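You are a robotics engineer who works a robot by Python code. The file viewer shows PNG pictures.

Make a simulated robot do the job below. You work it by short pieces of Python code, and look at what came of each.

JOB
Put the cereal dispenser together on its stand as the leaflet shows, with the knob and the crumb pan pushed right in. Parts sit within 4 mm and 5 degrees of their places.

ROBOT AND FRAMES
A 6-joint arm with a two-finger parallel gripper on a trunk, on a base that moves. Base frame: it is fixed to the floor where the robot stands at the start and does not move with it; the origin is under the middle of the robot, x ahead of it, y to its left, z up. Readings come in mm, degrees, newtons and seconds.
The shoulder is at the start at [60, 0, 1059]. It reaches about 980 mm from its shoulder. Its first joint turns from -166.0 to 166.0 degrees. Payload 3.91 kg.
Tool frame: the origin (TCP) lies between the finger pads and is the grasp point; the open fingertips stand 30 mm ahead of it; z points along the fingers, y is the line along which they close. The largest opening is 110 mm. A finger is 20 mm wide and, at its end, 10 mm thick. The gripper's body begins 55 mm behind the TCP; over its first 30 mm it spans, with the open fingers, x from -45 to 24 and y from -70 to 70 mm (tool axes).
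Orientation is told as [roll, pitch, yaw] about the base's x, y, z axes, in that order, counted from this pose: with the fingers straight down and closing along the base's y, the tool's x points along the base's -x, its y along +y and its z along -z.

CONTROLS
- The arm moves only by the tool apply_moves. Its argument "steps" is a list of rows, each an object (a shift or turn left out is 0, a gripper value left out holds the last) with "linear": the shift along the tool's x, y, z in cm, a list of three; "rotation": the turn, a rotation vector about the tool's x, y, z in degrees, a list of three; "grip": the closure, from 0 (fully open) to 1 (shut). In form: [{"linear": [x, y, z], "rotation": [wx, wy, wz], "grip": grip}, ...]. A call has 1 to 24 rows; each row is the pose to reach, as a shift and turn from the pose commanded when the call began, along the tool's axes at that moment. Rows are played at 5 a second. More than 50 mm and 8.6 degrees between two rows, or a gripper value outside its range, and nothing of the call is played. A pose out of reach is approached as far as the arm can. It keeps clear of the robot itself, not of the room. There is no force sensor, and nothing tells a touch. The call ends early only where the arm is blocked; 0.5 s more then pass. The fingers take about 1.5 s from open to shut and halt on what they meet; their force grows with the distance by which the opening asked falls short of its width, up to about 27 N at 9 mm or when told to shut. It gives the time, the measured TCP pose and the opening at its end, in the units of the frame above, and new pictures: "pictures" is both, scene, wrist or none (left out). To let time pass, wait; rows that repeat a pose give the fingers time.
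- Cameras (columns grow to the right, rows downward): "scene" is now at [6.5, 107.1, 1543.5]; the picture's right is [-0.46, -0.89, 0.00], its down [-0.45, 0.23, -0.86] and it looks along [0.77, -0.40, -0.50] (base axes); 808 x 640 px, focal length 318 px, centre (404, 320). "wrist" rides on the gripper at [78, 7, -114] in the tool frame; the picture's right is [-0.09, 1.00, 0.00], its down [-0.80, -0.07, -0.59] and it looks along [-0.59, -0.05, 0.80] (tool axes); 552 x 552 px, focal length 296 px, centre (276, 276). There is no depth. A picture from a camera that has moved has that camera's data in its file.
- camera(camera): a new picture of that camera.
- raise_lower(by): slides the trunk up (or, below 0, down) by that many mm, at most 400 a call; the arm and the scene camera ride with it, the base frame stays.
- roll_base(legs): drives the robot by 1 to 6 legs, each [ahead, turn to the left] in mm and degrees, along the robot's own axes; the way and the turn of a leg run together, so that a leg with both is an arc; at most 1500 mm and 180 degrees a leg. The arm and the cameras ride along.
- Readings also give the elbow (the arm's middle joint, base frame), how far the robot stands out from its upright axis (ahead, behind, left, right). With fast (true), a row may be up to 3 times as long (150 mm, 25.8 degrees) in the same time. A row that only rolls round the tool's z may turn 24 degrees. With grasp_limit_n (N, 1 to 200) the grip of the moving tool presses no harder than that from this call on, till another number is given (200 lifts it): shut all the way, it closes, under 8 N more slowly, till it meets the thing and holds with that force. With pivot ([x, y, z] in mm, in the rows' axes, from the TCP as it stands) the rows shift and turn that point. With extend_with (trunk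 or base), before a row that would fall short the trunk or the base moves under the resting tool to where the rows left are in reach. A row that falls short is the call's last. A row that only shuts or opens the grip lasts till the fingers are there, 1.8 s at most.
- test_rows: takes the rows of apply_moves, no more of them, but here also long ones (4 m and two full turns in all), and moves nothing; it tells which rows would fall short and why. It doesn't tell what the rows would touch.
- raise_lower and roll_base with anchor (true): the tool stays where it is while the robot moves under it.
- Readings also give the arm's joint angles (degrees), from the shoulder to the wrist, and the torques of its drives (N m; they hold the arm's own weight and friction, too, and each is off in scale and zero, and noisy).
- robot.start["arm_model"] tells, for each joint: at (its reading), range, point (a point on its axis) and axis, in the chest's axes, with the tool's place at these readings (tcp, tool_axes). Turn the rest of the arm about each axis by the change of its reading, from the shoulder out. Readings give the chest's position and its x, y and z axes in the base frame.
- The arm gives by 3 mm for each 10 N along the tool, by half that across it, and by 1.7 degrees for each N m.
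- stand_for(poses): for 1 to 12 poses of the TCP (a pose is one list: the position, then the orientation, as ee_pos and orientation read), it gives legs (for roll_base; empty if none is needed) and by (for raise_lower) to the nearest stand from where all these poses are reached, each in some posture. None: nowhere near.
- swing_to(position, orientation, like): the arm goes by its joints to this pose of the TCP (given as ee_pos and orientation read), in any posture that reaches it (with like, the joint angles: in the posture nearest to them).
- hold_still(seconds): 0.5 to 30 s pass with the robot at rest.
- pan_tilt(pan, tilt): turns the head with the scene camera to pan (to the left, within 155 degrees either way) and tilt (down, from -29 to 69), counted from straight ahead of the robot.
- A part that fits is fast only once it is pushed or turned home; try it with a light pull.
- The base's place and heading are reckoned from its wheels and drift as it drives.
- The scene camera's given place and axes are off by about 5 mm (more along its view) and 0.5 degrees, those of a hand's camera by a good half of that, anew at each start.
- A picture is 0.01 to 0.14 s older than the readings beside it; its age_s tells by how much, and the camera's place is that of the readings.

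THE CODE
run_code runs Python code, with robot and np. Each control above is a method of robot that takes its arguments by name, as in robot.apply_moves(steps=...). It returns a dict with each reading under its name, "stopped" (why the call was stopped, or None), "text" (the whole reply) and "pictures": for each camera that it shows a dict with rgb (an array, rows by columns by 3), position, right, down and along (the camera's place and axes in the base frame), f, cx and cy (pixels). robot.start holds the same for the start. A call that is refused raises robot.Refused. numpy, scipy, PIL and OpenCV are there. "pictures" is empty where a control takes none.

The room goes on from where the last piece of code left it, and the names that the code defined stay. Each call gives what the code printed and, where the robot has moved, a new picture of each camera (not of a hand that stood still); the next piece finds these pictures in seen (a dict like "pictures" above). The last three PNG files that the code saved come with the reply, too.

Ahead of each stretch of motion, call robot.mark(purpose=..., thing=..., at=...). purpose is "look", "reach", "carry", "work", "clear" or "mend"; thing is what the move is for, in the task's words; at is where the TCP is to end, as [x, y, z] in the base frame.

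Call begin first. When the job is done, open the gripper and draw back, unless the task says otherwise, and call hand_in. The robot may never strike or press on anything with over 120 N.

Request:
begin()

```text
The code runs in /workdir/runs/start0.
t: 0.0
ee_pos: [196.7, -416.9, 1209.2]
orientation: [0.0, 0.0, -0.1]
gripper_width: 109.9
joint angles: [71.7, 4.5, 0.0, 97.6, 0.0, 77.9, -71.7]
joint torques: [0.07, -12.63, 0.54, -8.91, 0.0, 0.0, 0.04]
elbow: [84.3, -64.9, 1453.7]
trunk travel left (down, up): [-484.0, 126.0]
robot x, y, heading: [1.6, 2.4, -0.3]
stands out: [260.0, 260.0, 263.0, 487.0]
chest position: [0.2, 0.7, 1059.0]
chest axes: [[1.0, 0.0, 0.0], [0.0, 1.0, 0.0], [0.0, 0.0, 1.0]]
head pan, tilt: [-27.3, 30.1]
at 0 s; pictures: scene, wrist
```

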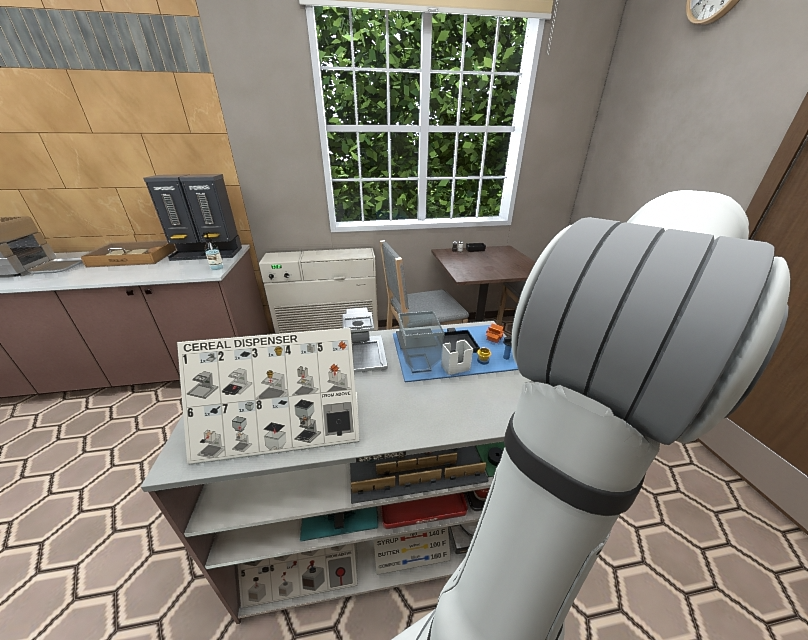

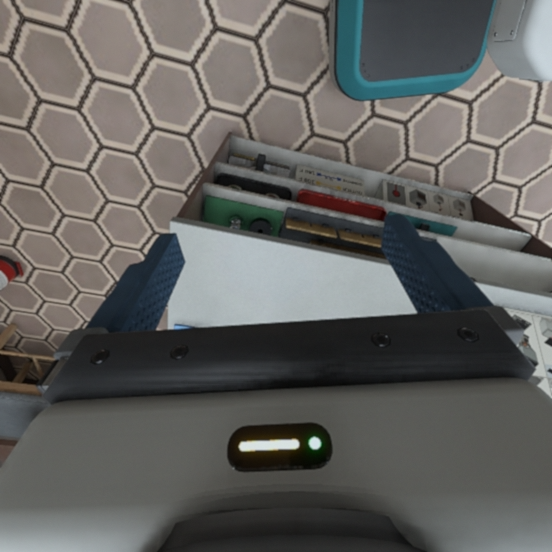

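```python
import numpy as np, cv2
from PIL import Image
s=robot.start
print({k:v for k,v in s.items() if k!='pictures'})
for k,p in s['pictures'].items():
    print(k,{a:b for a,b in p.items() if a!='rgb'})
def crop(p,box,scale,name):
    im=Image.fromarray(p['rgb'] if isinstance(p,dict) else p).crop(box)
    im=im.resize((int(im.width*scale),int(im.height*scale)),Image.LANCZOS); im.save(name)
p=s['pictures']['scene']
crop(p,(170,320,370,470),6,'a.png')
crop(p,(330,295,530,395),6,'b.png')
```

```text
{'stopped': None, 'text': 't: 0.0\nee_pos: [196.7, -416.9, 1209.2]\norientation: [0.0, 0.0, -0.1]\ngripper_width: 109.9\njoint angles: [71.7, 4.5, 0.0, 97.6, 0.0, 77.9, -71.7]\njoint torques: [0.07, -12.63, 0.54, -8.91, 0.0, 0.0, 0.04]\nelbow: [84.3, -64.9, 1453.7]\ntrunk travel left (down, up): [-484.0, 126.0]\nrobot x, y, heading: [1.6, 2.4, -0.3]\nstands out: [260.0, 260.0, 263.0, 487.0]\nchest position: [0.2, 0.7, 1059.0]\nchest axes: [[1.0, 0.0, 0.0], [0.0, 1.0, 0.0], [0.0, 0.0, 1.0]]\nhead pan, tilt: [-27.3, 30.1]', 't': 0.0, 'ee_pos': [196.7, -416.9, 1209.2], 'orientation': [0.0, 0.0, -0.1], 'gripper_width': 109.9, 'joint angles': [71.7, 4.5, 0.0, 97.6, 0.0, 77.9, -71.7], 'joint torques': [0.07, -12.63, 0.54, -8.91, 0.0, 0.0, 0.04], 'elbow': [84.3, -64.9, 1453.7], 'trunk travel left (down, up)': [-484.0, 126.0], 'robot x, y, heading': [1.6, 2.4, -0.3], 'stands out': [260.0, 260.0, 263.0, 487.0], 'chest position': [0.2, 0.7, 1059.0], 'chest axes': [[1.0, 0.0, 0.0], [0.0, 1.0, 0.0], [0.0, 0.0, 1.0]], 'head pan, tilt': [-27.3, 30.1], 'arm_model': {'at': [71.67, 4.54, 0.0, 97.58, -0.01, 77.88, -71.67], 'range': [[-164.0, 164.0], [-84.0, 118.0], [0.0, 0.0], [2.0, 147.0], [-164.0, 164.0], [-115.0, 115.0], [-172.0, 172.0]], 'point': [[60.0, 0.0, -159.8], [60.0, 0.0, 0.2], [63.0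, -9.0, 119.8], [81.8, -65.8, 395.9], [120.7, -183.2, 408.0], [198.1, -416.7, 355.2], [198.1, -416.7, 285.2]], 'axis': [[0.0, 0.0, -1.0], [0.9493, 0.3145, 0.0], [0.0, 0.0, 0.0], [0.9493, 0.3145, 0.0], [0.3075, -0.9281, -0.2099], [0.9493, 0.3145, -0.0001], [-0.0001, 0.0, -1.0]], 'slides': [False, False, False, False, False, False, False], 'tcp': [198.1, -416.7, 150.2], 'tool_axes': [[-1.0, 0.0, 0.0001], [0.0, 1.0, 0.0], [-0.0001, 0.0, -1.0]]}}
scene {'position': array([   6.5,  107.1, 1543.5]), 'right': array([-0.4587, -0.8886,  0.    ]), 'down': array([-0.4462,  0.2304, -0.8647]), 'along': array([ 0.7684, -0.3967, -0.5022]), 'f': 317.5, 'cx': 404.0, 'cy': 320.0, 'age_s': 0.03}
wrist {'position': array([ 119.2, -411.4, 1323.5]), 'right': array([8.720e-02, 9.962e-01, 1.000e-04]), 'down': array([ 0.8011, -0.0702,  0.5943]), 'along': array([ 0.592 , -0.0517, -0.8042]), 'f': 296.0, 'cx': 276.0, 'cy': 276.0, 'age_s': 0.03}
at 0 s; pictures: a.png, b.png
```

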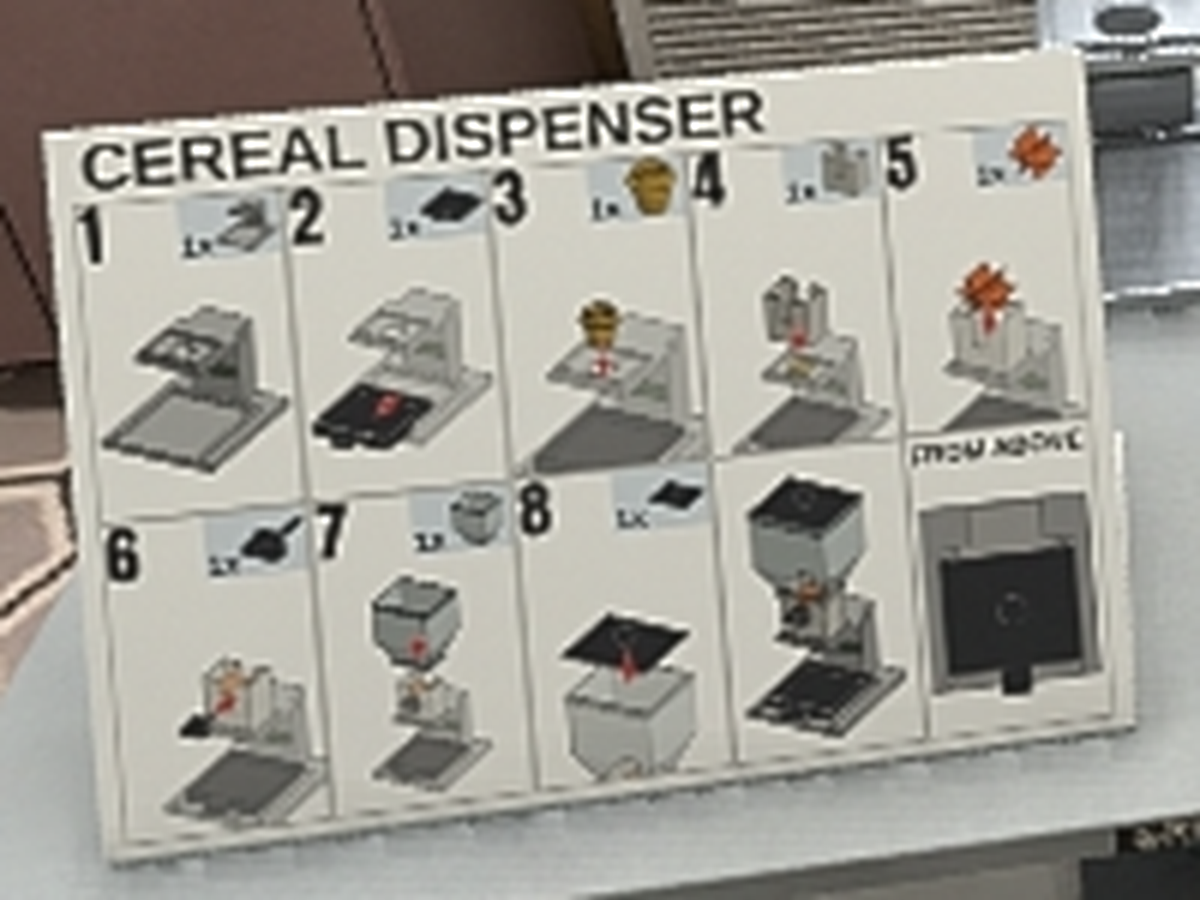

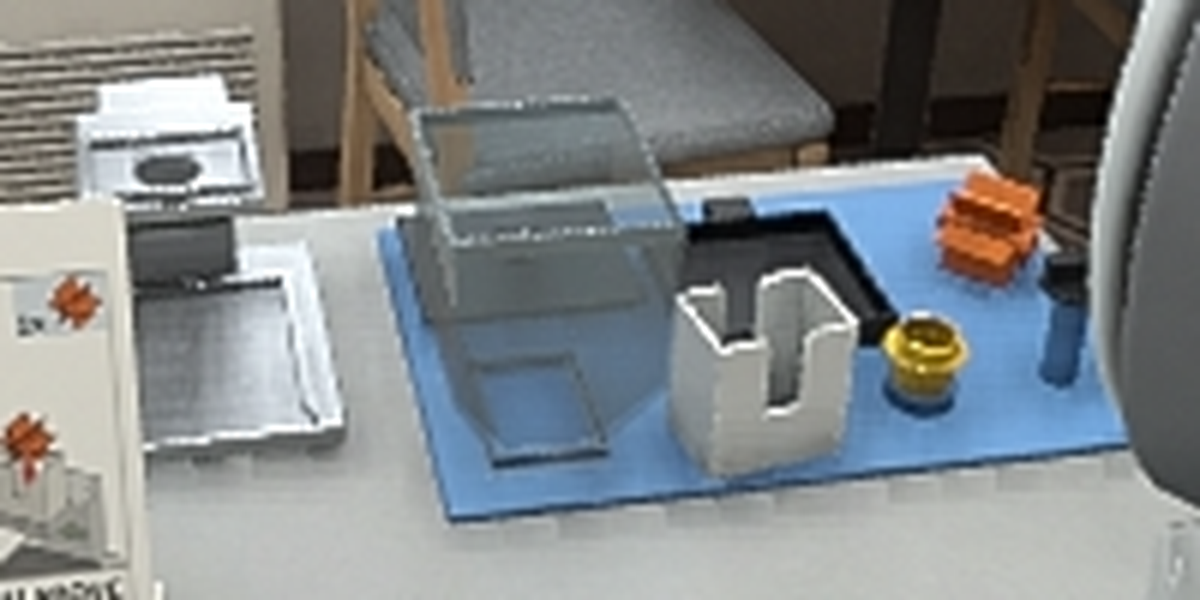

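```python
def ray(p,u,v):
    d=np.array(p['along'])+np.array(p['right'])*(u-p['cx'])/p['f']+np.array(p['down'])*(v-p['cy'])/p['f']
    return np.array(p['position'],float),d/np.linalg.norm(d)
def onz(p,u,v,z):
    o,d=ray(p,u,v); return o+d*(z-o[2])/d[2]
def proj(p,X):
    X=np.atleast_2d(np.array(X,float))-np.array(p['position'])
    z=X@np.array(p['along'])
    return np.stack([p['cx']+p['f']*(X@np.array(p['right']))/z,p['cy']+p['f']*(X@np.array(p['down']))/z],-1)
def tri(obs):
    A=np.zeros((3,3));b=np.zeros(3)
    for p,u,v in obs:
        o,d=ray(p,u,v);M=np.eye(3)-np.outer(d,d);A+=M;b+=M@o
    X=np.linalg.solve(A,b)
    return X,[np.round(proj(p,X)[0]-[u,v],1) for p,u,v in obs]
np.set_printoptions(precision=1,suppress=True)
S0=s['pictures']['scene'];W0=s['pictures']['wrist']
print(onz(S0,237,622,0), onz(W0,230,132,0), onz(W0,470,192,0))
for z in (700,750,800,850,900):
    print(z,onz(S0,141,487,z),onz(S0,500,439,z),onz(W0,172,220,z),onz(W0,540,293,z))
crop(W0,(150,110,552,400),3,'a.png')
crop(S0,(130,290,560,640),3,'b.png')
```

```text
[688.4 444.8   0. ] [ 347.7 -620.     0. ] [693.1 433.7   0. ]
700 [811.8 513.  700. ] [ 478.6 -484.   700. ] [ 397.9 -675.6  700. ] [698.8 262.9 700. ]
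750 [764.1 489.  750. ] [ 450.6 -448.9  750. ] [ 375.6 -654.4  750. ] [652.3 208.9 750. ]
800 [716.3 464.9 800. ] [ 422.6 -413.9  800. ] [ 353.2 -633.2  800. ] [605.9 154.8 800. ]
850 [668.6 440.8 850. ] [ 394.6 -378.9  850. ] [ 330.9 -612.   850. ] [559.4 100.7 850. ]
900 [620.9 416.8 900. ] [ 366.7 -343.8  900. ] [ 308.5 -590.9  900. ] [512.9  46.6 900. ]
at 0 s; pictures: a.png, b.png
```

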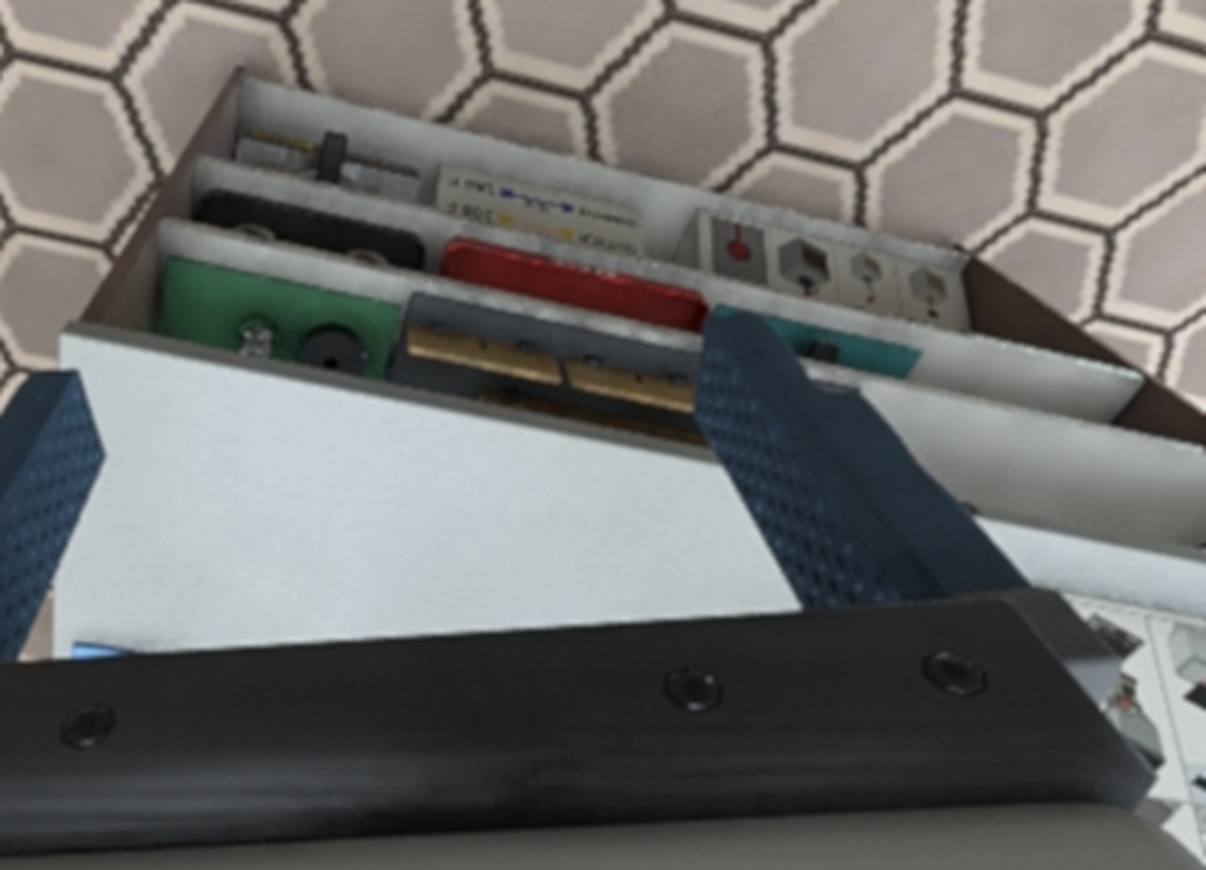

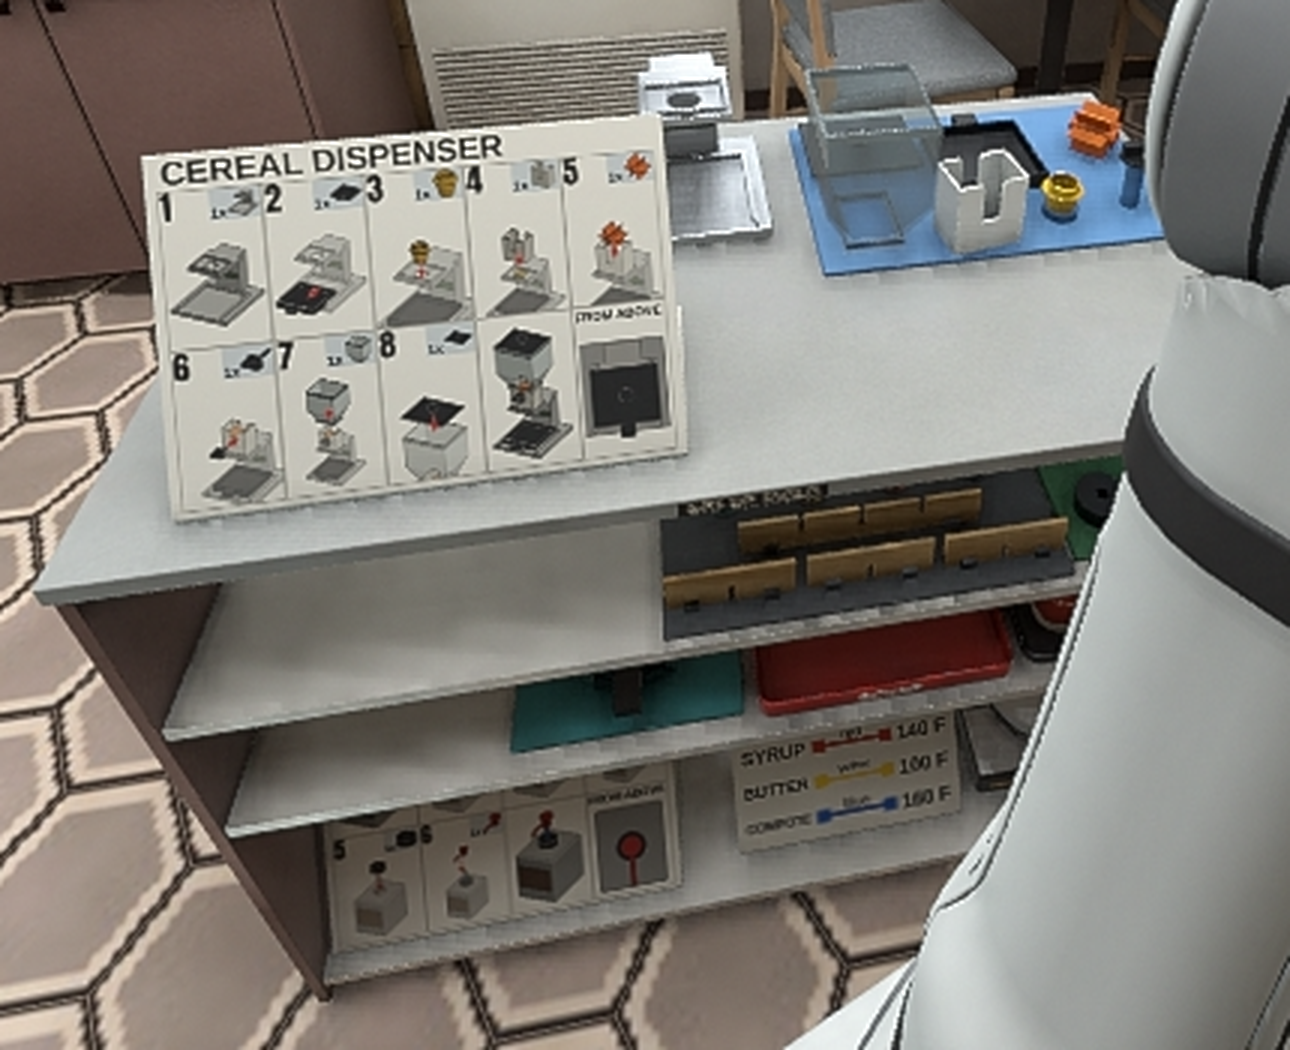

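```python
th=np.radians(-17.8); U=np.array([np.cos(th),np.sin(th),0]);V=np.array([-np.sin(th),np.cos(th),0])
def tf(X): return np.array([X@U,X@V,X[2]])
for n,(u,v) in dict(tl=(141,487),tr=(500,439),matFL=(404.7,381.5),matFR=(517,369.5),matBL=(393,333),matBR=(494,325),standFR=(387,368),standBR=(381,336),hopFL=(412,372.5),hopFR=(431,371),houFL=(449,374),houFR=(471,370),spout=(483.5,362),knob=(506.5,358.5),wheel=(495,340),leafL=(188,463),leafR=(359,441),tBR=(494,321)).items():
    print(n,onz(S0,u,v,850),tf(onz(S0,u,v,850)))
print(tf(onz(W0,172,220,850)))
```

```text
tl [668.6 440.8 850. ] [501.8 624.1 850. ]
tr [ 394.6 -378.9  850. ] [ 491.6 -240.1  850. ]
matFL [ 711.7 -259.5  850. ] [756.9 -29.5 850. ]
matFR [ 589.6 -630.   850. ] [ 753.9 -419.6  850. ]
matBL [ 994.7 -352.8  850. ] [1054.9  -31.8  850. ]
matBR [ 855.3 -760.   850. ] [1046.7 -462.2  850. ]
standFR [ 801.4 -237.3  850. ] [835.6  19.1 850. ]
standBR [ 996.5 -300.4  850. ] [1040.7   18.6  850. ]
hopFL [ 740.7 -302.4  850. ] [797.7 -61.5 850. ]
hopFR [ 718.  -363.7  850. ] [ 794.8 -126.8  850. ]
houFL [ 676.7 -409.3  850. ] [ 769.5 -182.8  850. ]
houFR [ 659.8 -488.1  850. ] [ 777.4 -263.1  850. ]
spout [ 675.2 -555.1  850. ] [ 812.5 -322.1  850. ]
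knob [ 653.3 -641.9  850. ] [ 818.3 -411.4  850. ]
wheel [ 765.  -686.3  850. ] [ 938.2 -419.6  850. ]
leafL [690.5 349.5 850. ] [550.7 543.8 850. ]
leafR [559.6 -45.4 850. ] [546.7 127.8 850. ]
tBR [ 881.4 -782.7  850. ] [1078.4 -475.8  850. ]
[ 502.1 -481.6  850. ]
at 0 s; pictures: none, as the robot has not moved
```

```python
def rectify(p,center,rightv,downv,f,w,h,name=None):
    # virtual camera from the same place
    o=np.array(p['position'],float);al=np.array(center,float)-o;al/=np.linalg.norm(al)
    r=np.array(rightv,float);r=r-al*(r@al);r/=np.linalg.norm(r);d=np.cross(al,r)
    q=dict(position=o,along=al,right=r,down=d,f=f,cx=w/2,cy=h/2)
    uu,vv=np.meshgrid(np.arange(w)+.5,np.arange(h)+.5)
    D=al+r*((uu-w/2)/f)[...,None]+d*((vv-h/2)/f)[...,None]
    z=D@np.array(p['along'])
    mx=p['cx']+p['f']*(D@np.array(p['right']))/z-.5;my=p['cy']+p['f']*(D@np.array(p['down']))/z-.5
    q['rgb']=cv2.remap(p['rgb'],mx.astype(np.float32),my.astype(np.float32),cv2.INTER_CUBIC)
    if name: Image.fromarray(q['rgb']).save(name)
    return q
def onplane(p,u,v,n,c):
    o,d=ray(p,u,v);return o+d*(c-o@n)/(d@n)
print(tf(onplane(S0,351,328,V,128)),tf(onplane(S0,177,342,V,544)))
robot.mark(purpose="look",thing="leaflet",at=s['ee_pos'])
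r=robot.pan_tilt(pan=-32,tilt=12)
S1=r['pictures']['scene']
rectify(S1,600*U+335*V+[0,0,970],-V,None,2200,1400,900,'a.png')
r=robot.pan_tilt(pan=-115,tilt=40)
print(r['text'])
```

```text
[ 845.9  128.  1016.8] [ 698.9  544.  1108.1]
t: 3.2
ee_pos: [196.7, -416.9, 1209.2]
orientation: [0.0, 0.0, -0.1]
gripper_width: 109.9
joint angles: [71.7, 4.5, 0.0, 97.6, 0.0, 77.9, -71.7]
joint torques: [0.37, -12.18, 0.61, -9.01, -0.04, -0.03, 0.02]
elbow: [84.3, -64.9, 1453.7]
trunk travel left (down, up): [-484.0, 126.0]
robot x, y, heading: [1.6, 2.4, -0.3]
stands out: [260.0, 260.0, 263.0, 487.0]
chest position: [0.2, 0.7, 1059.0]
chest axes: [[1.0, 0.0, 0.0], [0.0, 1.0, 0.0], [0.0, 0.0, 1.0]]
head pan, tilt: [-115.0, 40.0]
at 3 s; pictures: scene, wrist, a.png
```

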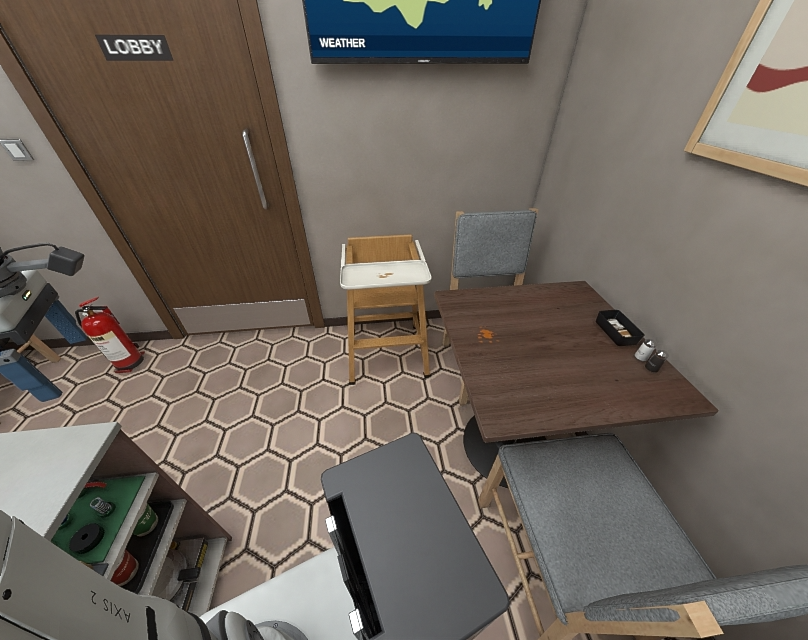

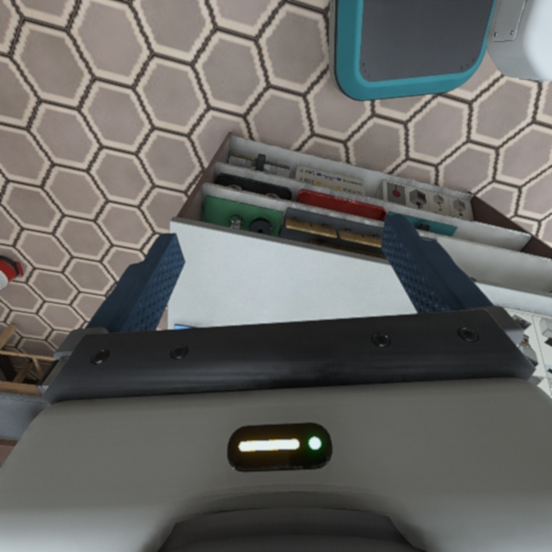

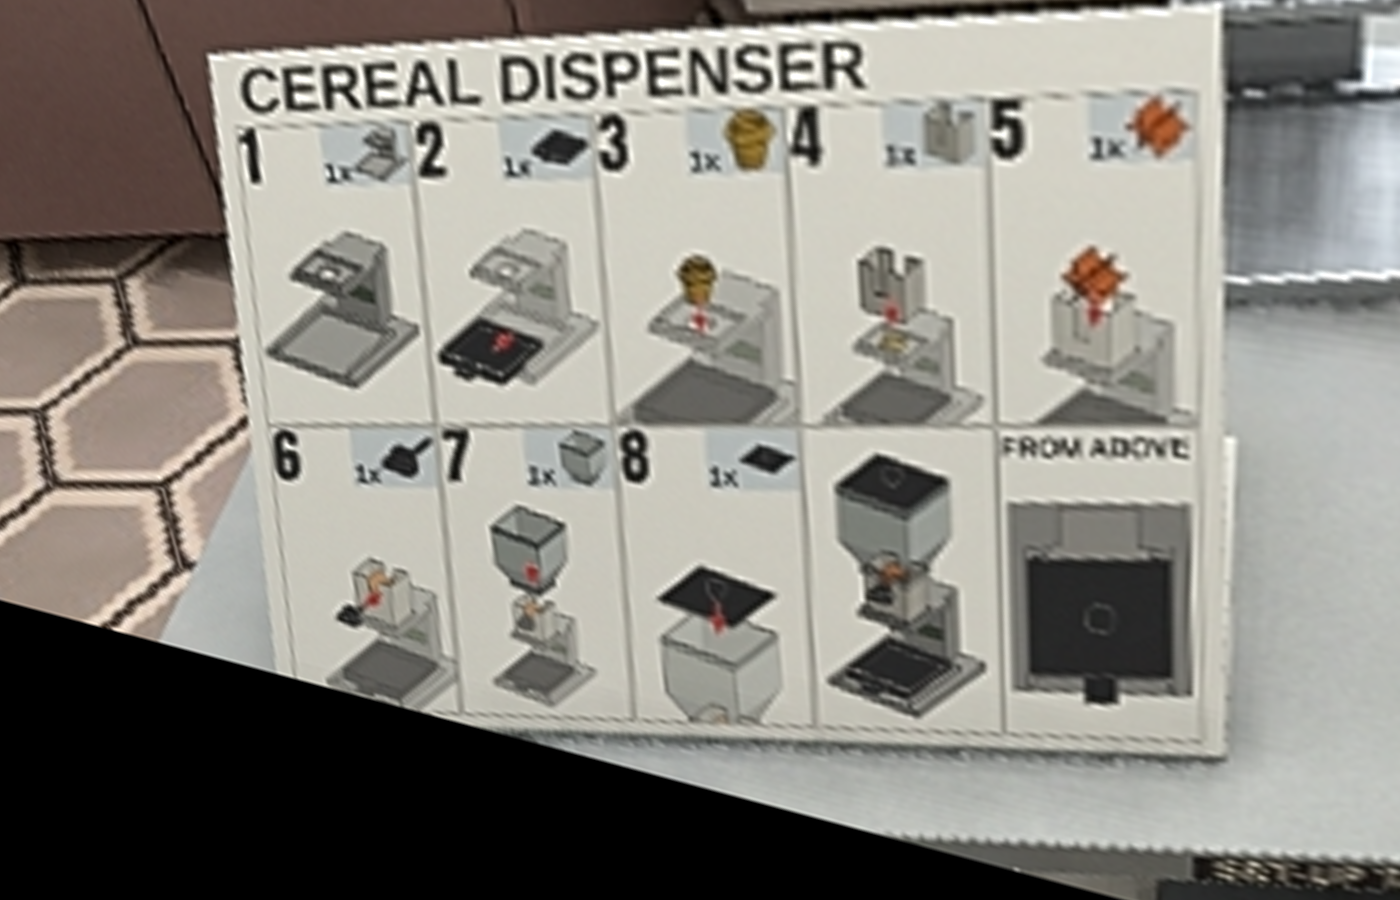

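```python
S2=r['pictures']['scene']
for n,(u,v,z) in dict(seat=(500,447,450),seat2=(565,612,450),leg=(482,505,0),tab=(484,440,750),back=(590,612,900),cr=(118,423,850)).items():
    print(n,onz(S2,u,v,z))
print(tf(onz(S2,118,423,850)))
print(tri([(S2,118,423),(W0,172,220)]))
# leaflet top: both corners at the same u,z
for z in (1050,1080,1100,1120):
    print(z,tf(onz(S0,351,328,z)),tf(onz(S0,177,342,z)))
```

```text
seat [-668.9 -307.3  450. ]
seat2 [-540.2  115.9  450. ]
leg [-657.9 -280.5    0. ]
tab [-488.5 -235.6  750. ]
back [-395.3  112.5  900. ]
cr [ 327.7 -603.   850. ]
[ 496.4 -474.   850. ]
(array([ 338. , -618.7,  834.2]), [array([ 0., -0.]), array([0., 0.])])
1050 [ 790.9  126.5 1050. ] [ 795.7  602.7 1050. ]
1080 [ 741.2  125.1 1080. ] [ 745.7  572.4 1080. ]
1100 [ 708.1  124.2 1100. ] [ 712.4  552.2 1100. ]
1120 [ 675.   123.3 1120. ] [ 679.1  532.  1120. ]
at 3 s; pictures: none, as the robot has not moved
```

```python
robot.mark(purpose="reach",thing="dispenser parts on the counter",at=[240,-630,1209])
r=robot.roll_base(legs=[[70,-72],[190,54.5]])
print(r['text'])
r=robot.pan_tilt(pan=-10,tilt=42)
S3=r['pictures']['scene']
print({a:b for a,b in S3.items() if a!='rgb'})
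rectify(S3,920*U-130*V+[0,0,900],-V,None,1500,1500,800,'a.png')
```

```text
t: 9.8
ee_pos: [216.3, -640.9, 1210.2]
orientation: [0.0, 0.1, -21.0]
gripper_width: 109.9
joint angles: [71.6, 4.6, 0.0, 97.4, -0.1, 78.0, -71.5]
joint torques: [0.07, -12.65, 0.59, -8.69, -0.1, -0.02, 0.05]
elbow: [234.0, -273.9, 1455.5]
trunk travel left (down, up): [-484.0, 126.0]
robot x, y, heading: [180.5, -178.2, -21.1]
stands out: [260.0, 260.0, 263.0, 487.0]
chest position: [180.9, -180.8, 1060.2]
chest axes: [[0.9335, -0.3586, 0.0], [0.3586, 0.9335, 0.0002], [0.0, -0.0002, 1.0]]
head pan, tilt: [-115.0, 40.0]
{'position': array([ 236.8,  -57.7, 1524.9]), 'right': array([-0.5, -0.9,  0. ]), 'down': array([-0.6,  0.3, -0.7]), 'along': array([ 0.6, -0.4, -0.7]), 'f': 317.5, 'cx': 404.0, 'cy': 320.0, 'age_s': 0.023}
at 12 s; pictures: scene, wrist, a.png
```

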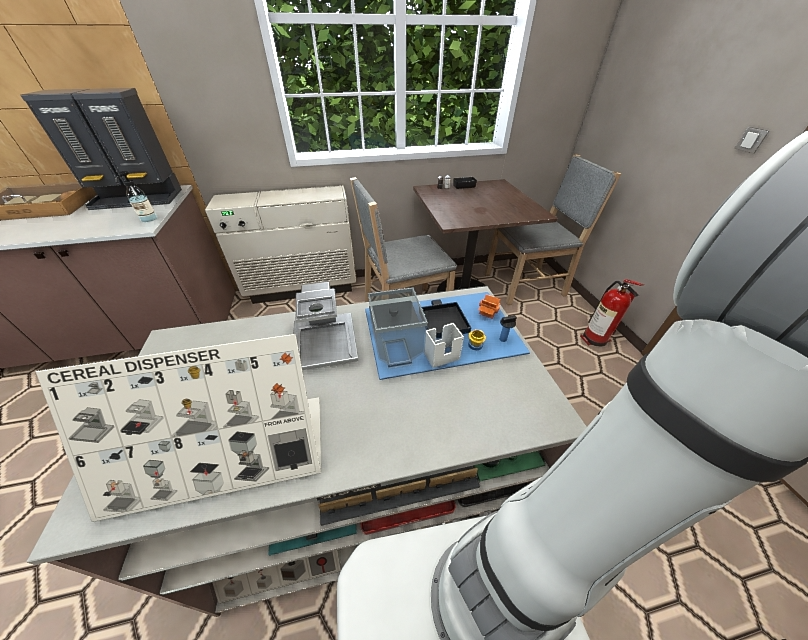

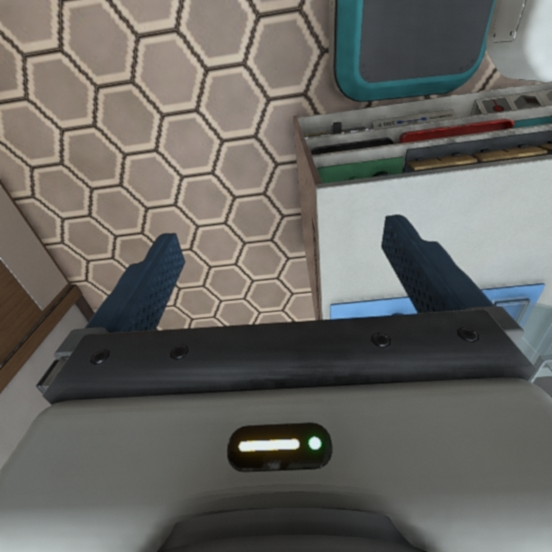

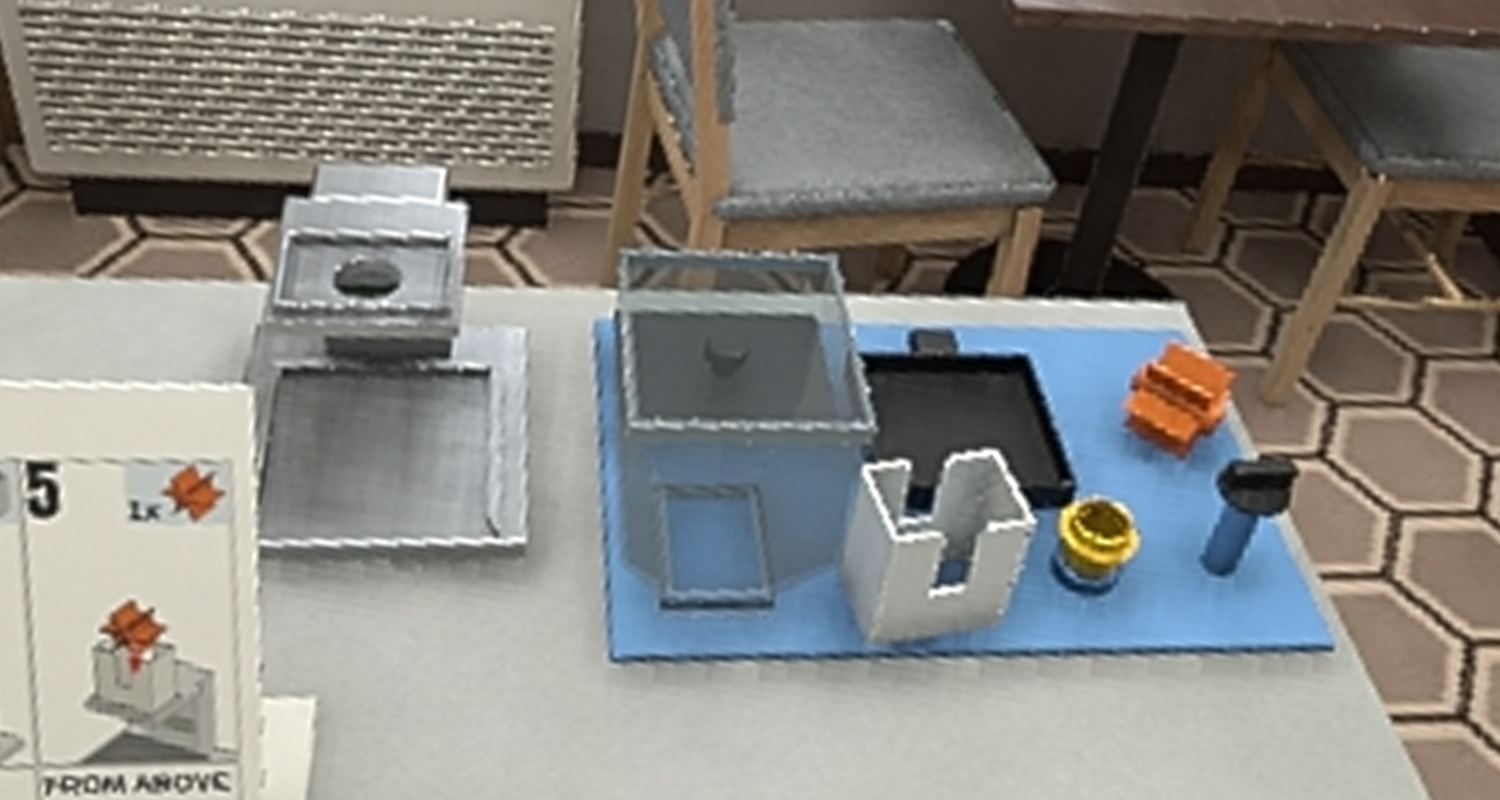

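```python
W1=seen['wrist'];S3b=seen['scene']
def grid(p,box,scale,name,step=10):
    im=Image.fromarray(p['rgb']).crop(box)
    im=np.array(im.resize((int(im.width*scale),int(im.height*scale)),Image.BICUBIC))
    x0,y0,x1,y1=box
    for x in range((x0//step+1)*step,x1,step):
        X=int((x-x0)*scale);cv2.line(im,(X,0),(X,8),(255,0,0),1);cv2.putText(im,str(x),(X-12,20),0,.4,(255,0,0),1)
    for y in range((y0//step+1)*step,y1,step):
        Y=int((y-y0)*scale);cv2.line(im,(0,Y),(8,Y),(255,0,0),1);cv2.putText(im,str(y),(10,Y+4),0,.4,(255,0,0),1)
    Image.fromarray(im).save(name)
grid(W1,(300,150,552,350),5,'a.png')
grid(S3b,(350,270,610,450),5,'b.png')
```

```text
at 12 s; pictures: a.png, b.png
```

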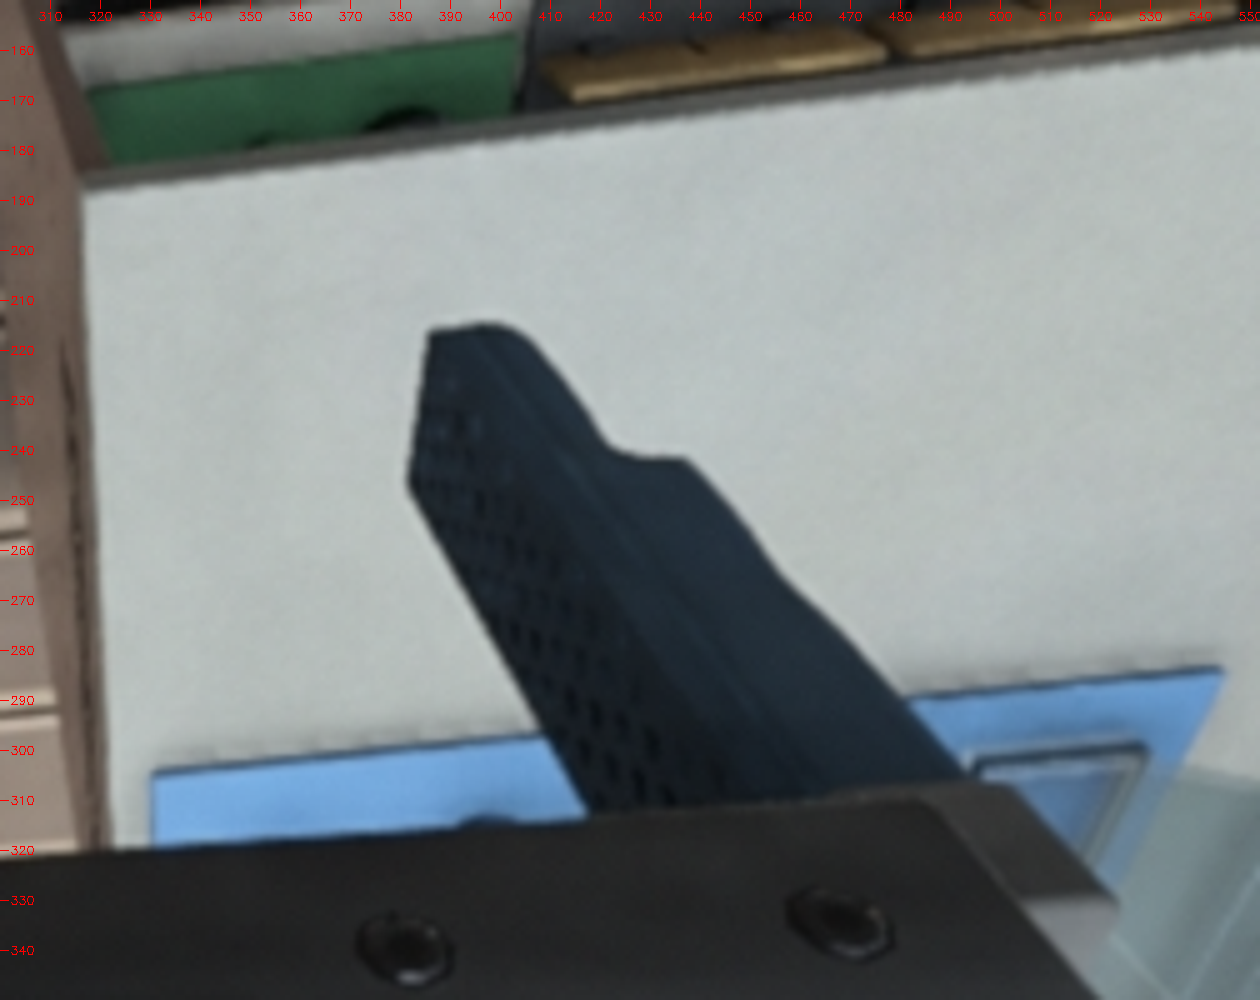

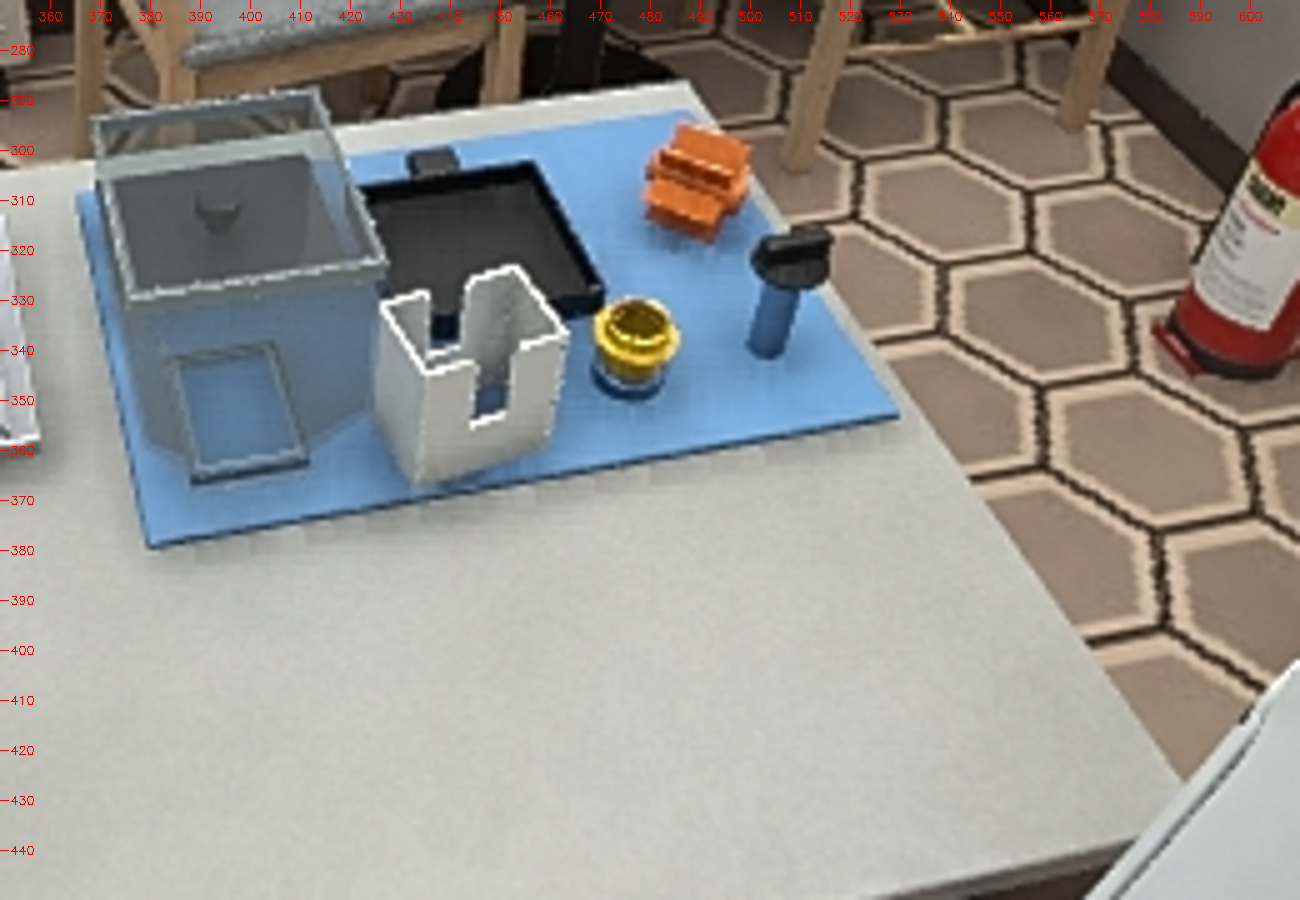

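```python
A,e=tri([(S3b,379.5,379.2),(W1,544.8,284)]);print(A,e)
B,e=tri([(S3b,529.8,352.6),(W1,330.5,304.8)]);print(B,e)
print(np.degrees(np.arctan2(*( (A-B)[[1,0]])))-90, np.linalg.norm(A-B))
for z in (840,850):
  a=onz(S3b,379.5,379.2,z);b=onz(S3b,529.8,352.6,z);c=onz(S3b,365,308.5,z);d=onz(S3b,487,292,z)
  print(a,b,c,d,np.degrees(np.arctan2(*((a-b)[[1,0]])))-90,np.degrees(np.arctan2(*((c-a)[[1,0]]))),np.degrees(np.arctan2(*((d-b)[[1,0]]))))
  a=onz(W1,544.8,284,z);b=onz(W1,330.5,304.8,z);c=onz(W1,316.5,188.5,z);d=onz(W1,551,159,z)
  print(a,b,c,d,np.degrees(np.arctan2(*((a-b)[[1,0]])))-90,np.degrees(np.arctan2(*((d-c)[[1,0]])))-90)
print(r['text'])
```

```text
[ 722.5 -273.   840.8] [array([-0. , -0.7]), array([ 0., -1.])]
[ 581.1 -688.5  842.9] [array([-0. , -0.5]), array([ 0. , -0.7])]
-18.784907190671078 438.8703782548414
[ 720.7 -272.2  840. ] [ 581.1 -689.7  840. ] [1007.  -367.6  840. ] [ 865.3 -781.9  840. ] -18.49073175732113 -18.439647299215736 -17.978007262319352
[ 726.2 -272.3  840. ] [ 585.7 -689.7  840. ] [ 330.9 -622.4  840. ] [ 448.6 -274.6  840. ] -18.60175096783719 -18.69013728711691
[ 713.7 -269.   850. ] [ 576.1 -680.5  850. ] [ 995.7 -363.1  850. ] [ 856.1 -771.4  850. ] -18.49073175732113 -18.43964729921574 -17.978007262319345
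[ 714.2 -279.3  850. ] [ 576.6 -688.   850. ] [ 327.1 -622.1  850. ] [ 442.3 -281.5  850. ] -18.60175096783719 -18.69013728711691
t: 12.0
ee_pos: [216.4, -640.7, 1210.3]
orientation: [0.0, 0.2, -21.0]
gripper_width: 109.9
joint angles: [71.6, 4.6, 0.0, 97.4, -0.1, 78.0, -71.5]
joint torques: [0.01, -12.65, 0.87, -8.71, -0.11, -0.03, 0.04]
elbow: [234.0, -273.9, 1455.5]
trunk travel left (down, up): [-484.0, 126.0]
robot x, y, heading: [180.5, -178.2, -21.1]
stands out: [260.0, 260.0, 263.0, 487.0]
chest position: [180.9, -180.7, 1060.2]
chest axes: [[0.9335, -0.3586, 0.0], [0.3586, 0.9335, 0.0], [0.0, 0.0, 1.0]]
head pan, tilt: [-10.0, 42.0]
at 12 s; pictures: none, as the robot has not moved
```

```python
th=np.radians(-18.55); U=np.array([np.cos(th),np.sin(th),0]);V=np.array([-np.sin(th),np.cos(th),0]);Z=np.array([0,0,1.])
RT=np.stack([U,V,Z],1)
def tf(X): return np.array(X,float)@RT
def wf(T): return RT@np.array(T,float)
HEAD=-21.1
def headaim(T,pu,pv):
    from scipy.optimize import least_squares
    o=np.array(S3['position']);d=wf(T)-o
    def f(x):
        a=np.radians(x[0]+HEAD);t=np.radians(x[1])
        al=np.array([np.cos(a)*np.cos(t),np.sin(a)*np.cos(t),-np.sin(t)]);rr=np.array([np.sin(a),-np.cos(a),0]);dn=np.cross(al,rr)
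        w=al+rr*(pu-404)/317.5+dn*(pv-320)/317.5
        return w/np.linalg.norm(w)-d/np.linalg.norm(d)
    return least_squares(f,[0,20]).x
print(tf(S3['position']),tf([180.9,-180.7,0]))
a=headaim([900,-300,870],690,540);b=headaim([940,120,900],100,560);print(a,b)
robot.mark(purpose="look",thing="stand and parts",at=r['ee_pos'])
S4=robot.pan_tilt(pan=float(b[0]),tilt=float(b[1]))['pictures']['scene']
rectify(S4,wf([940,120,900]),-V,None,3200,1200,1100,'a.png')
S5=robot.pan_tilt(pan=float(a[0]),tilt=float(a[1]))['pictures']['scene']
rectify(S5,wf([900,-280,870]),-V,None,3000,1500,1100,'b.png');
```

```text
[ 242.9   20.6 1524.9] [ 229.  -113.8    0. ]
[29.6 21.4] [-43.6  19.6]
at 15 s; pictures: scene, wrist, a.png, b.png
```

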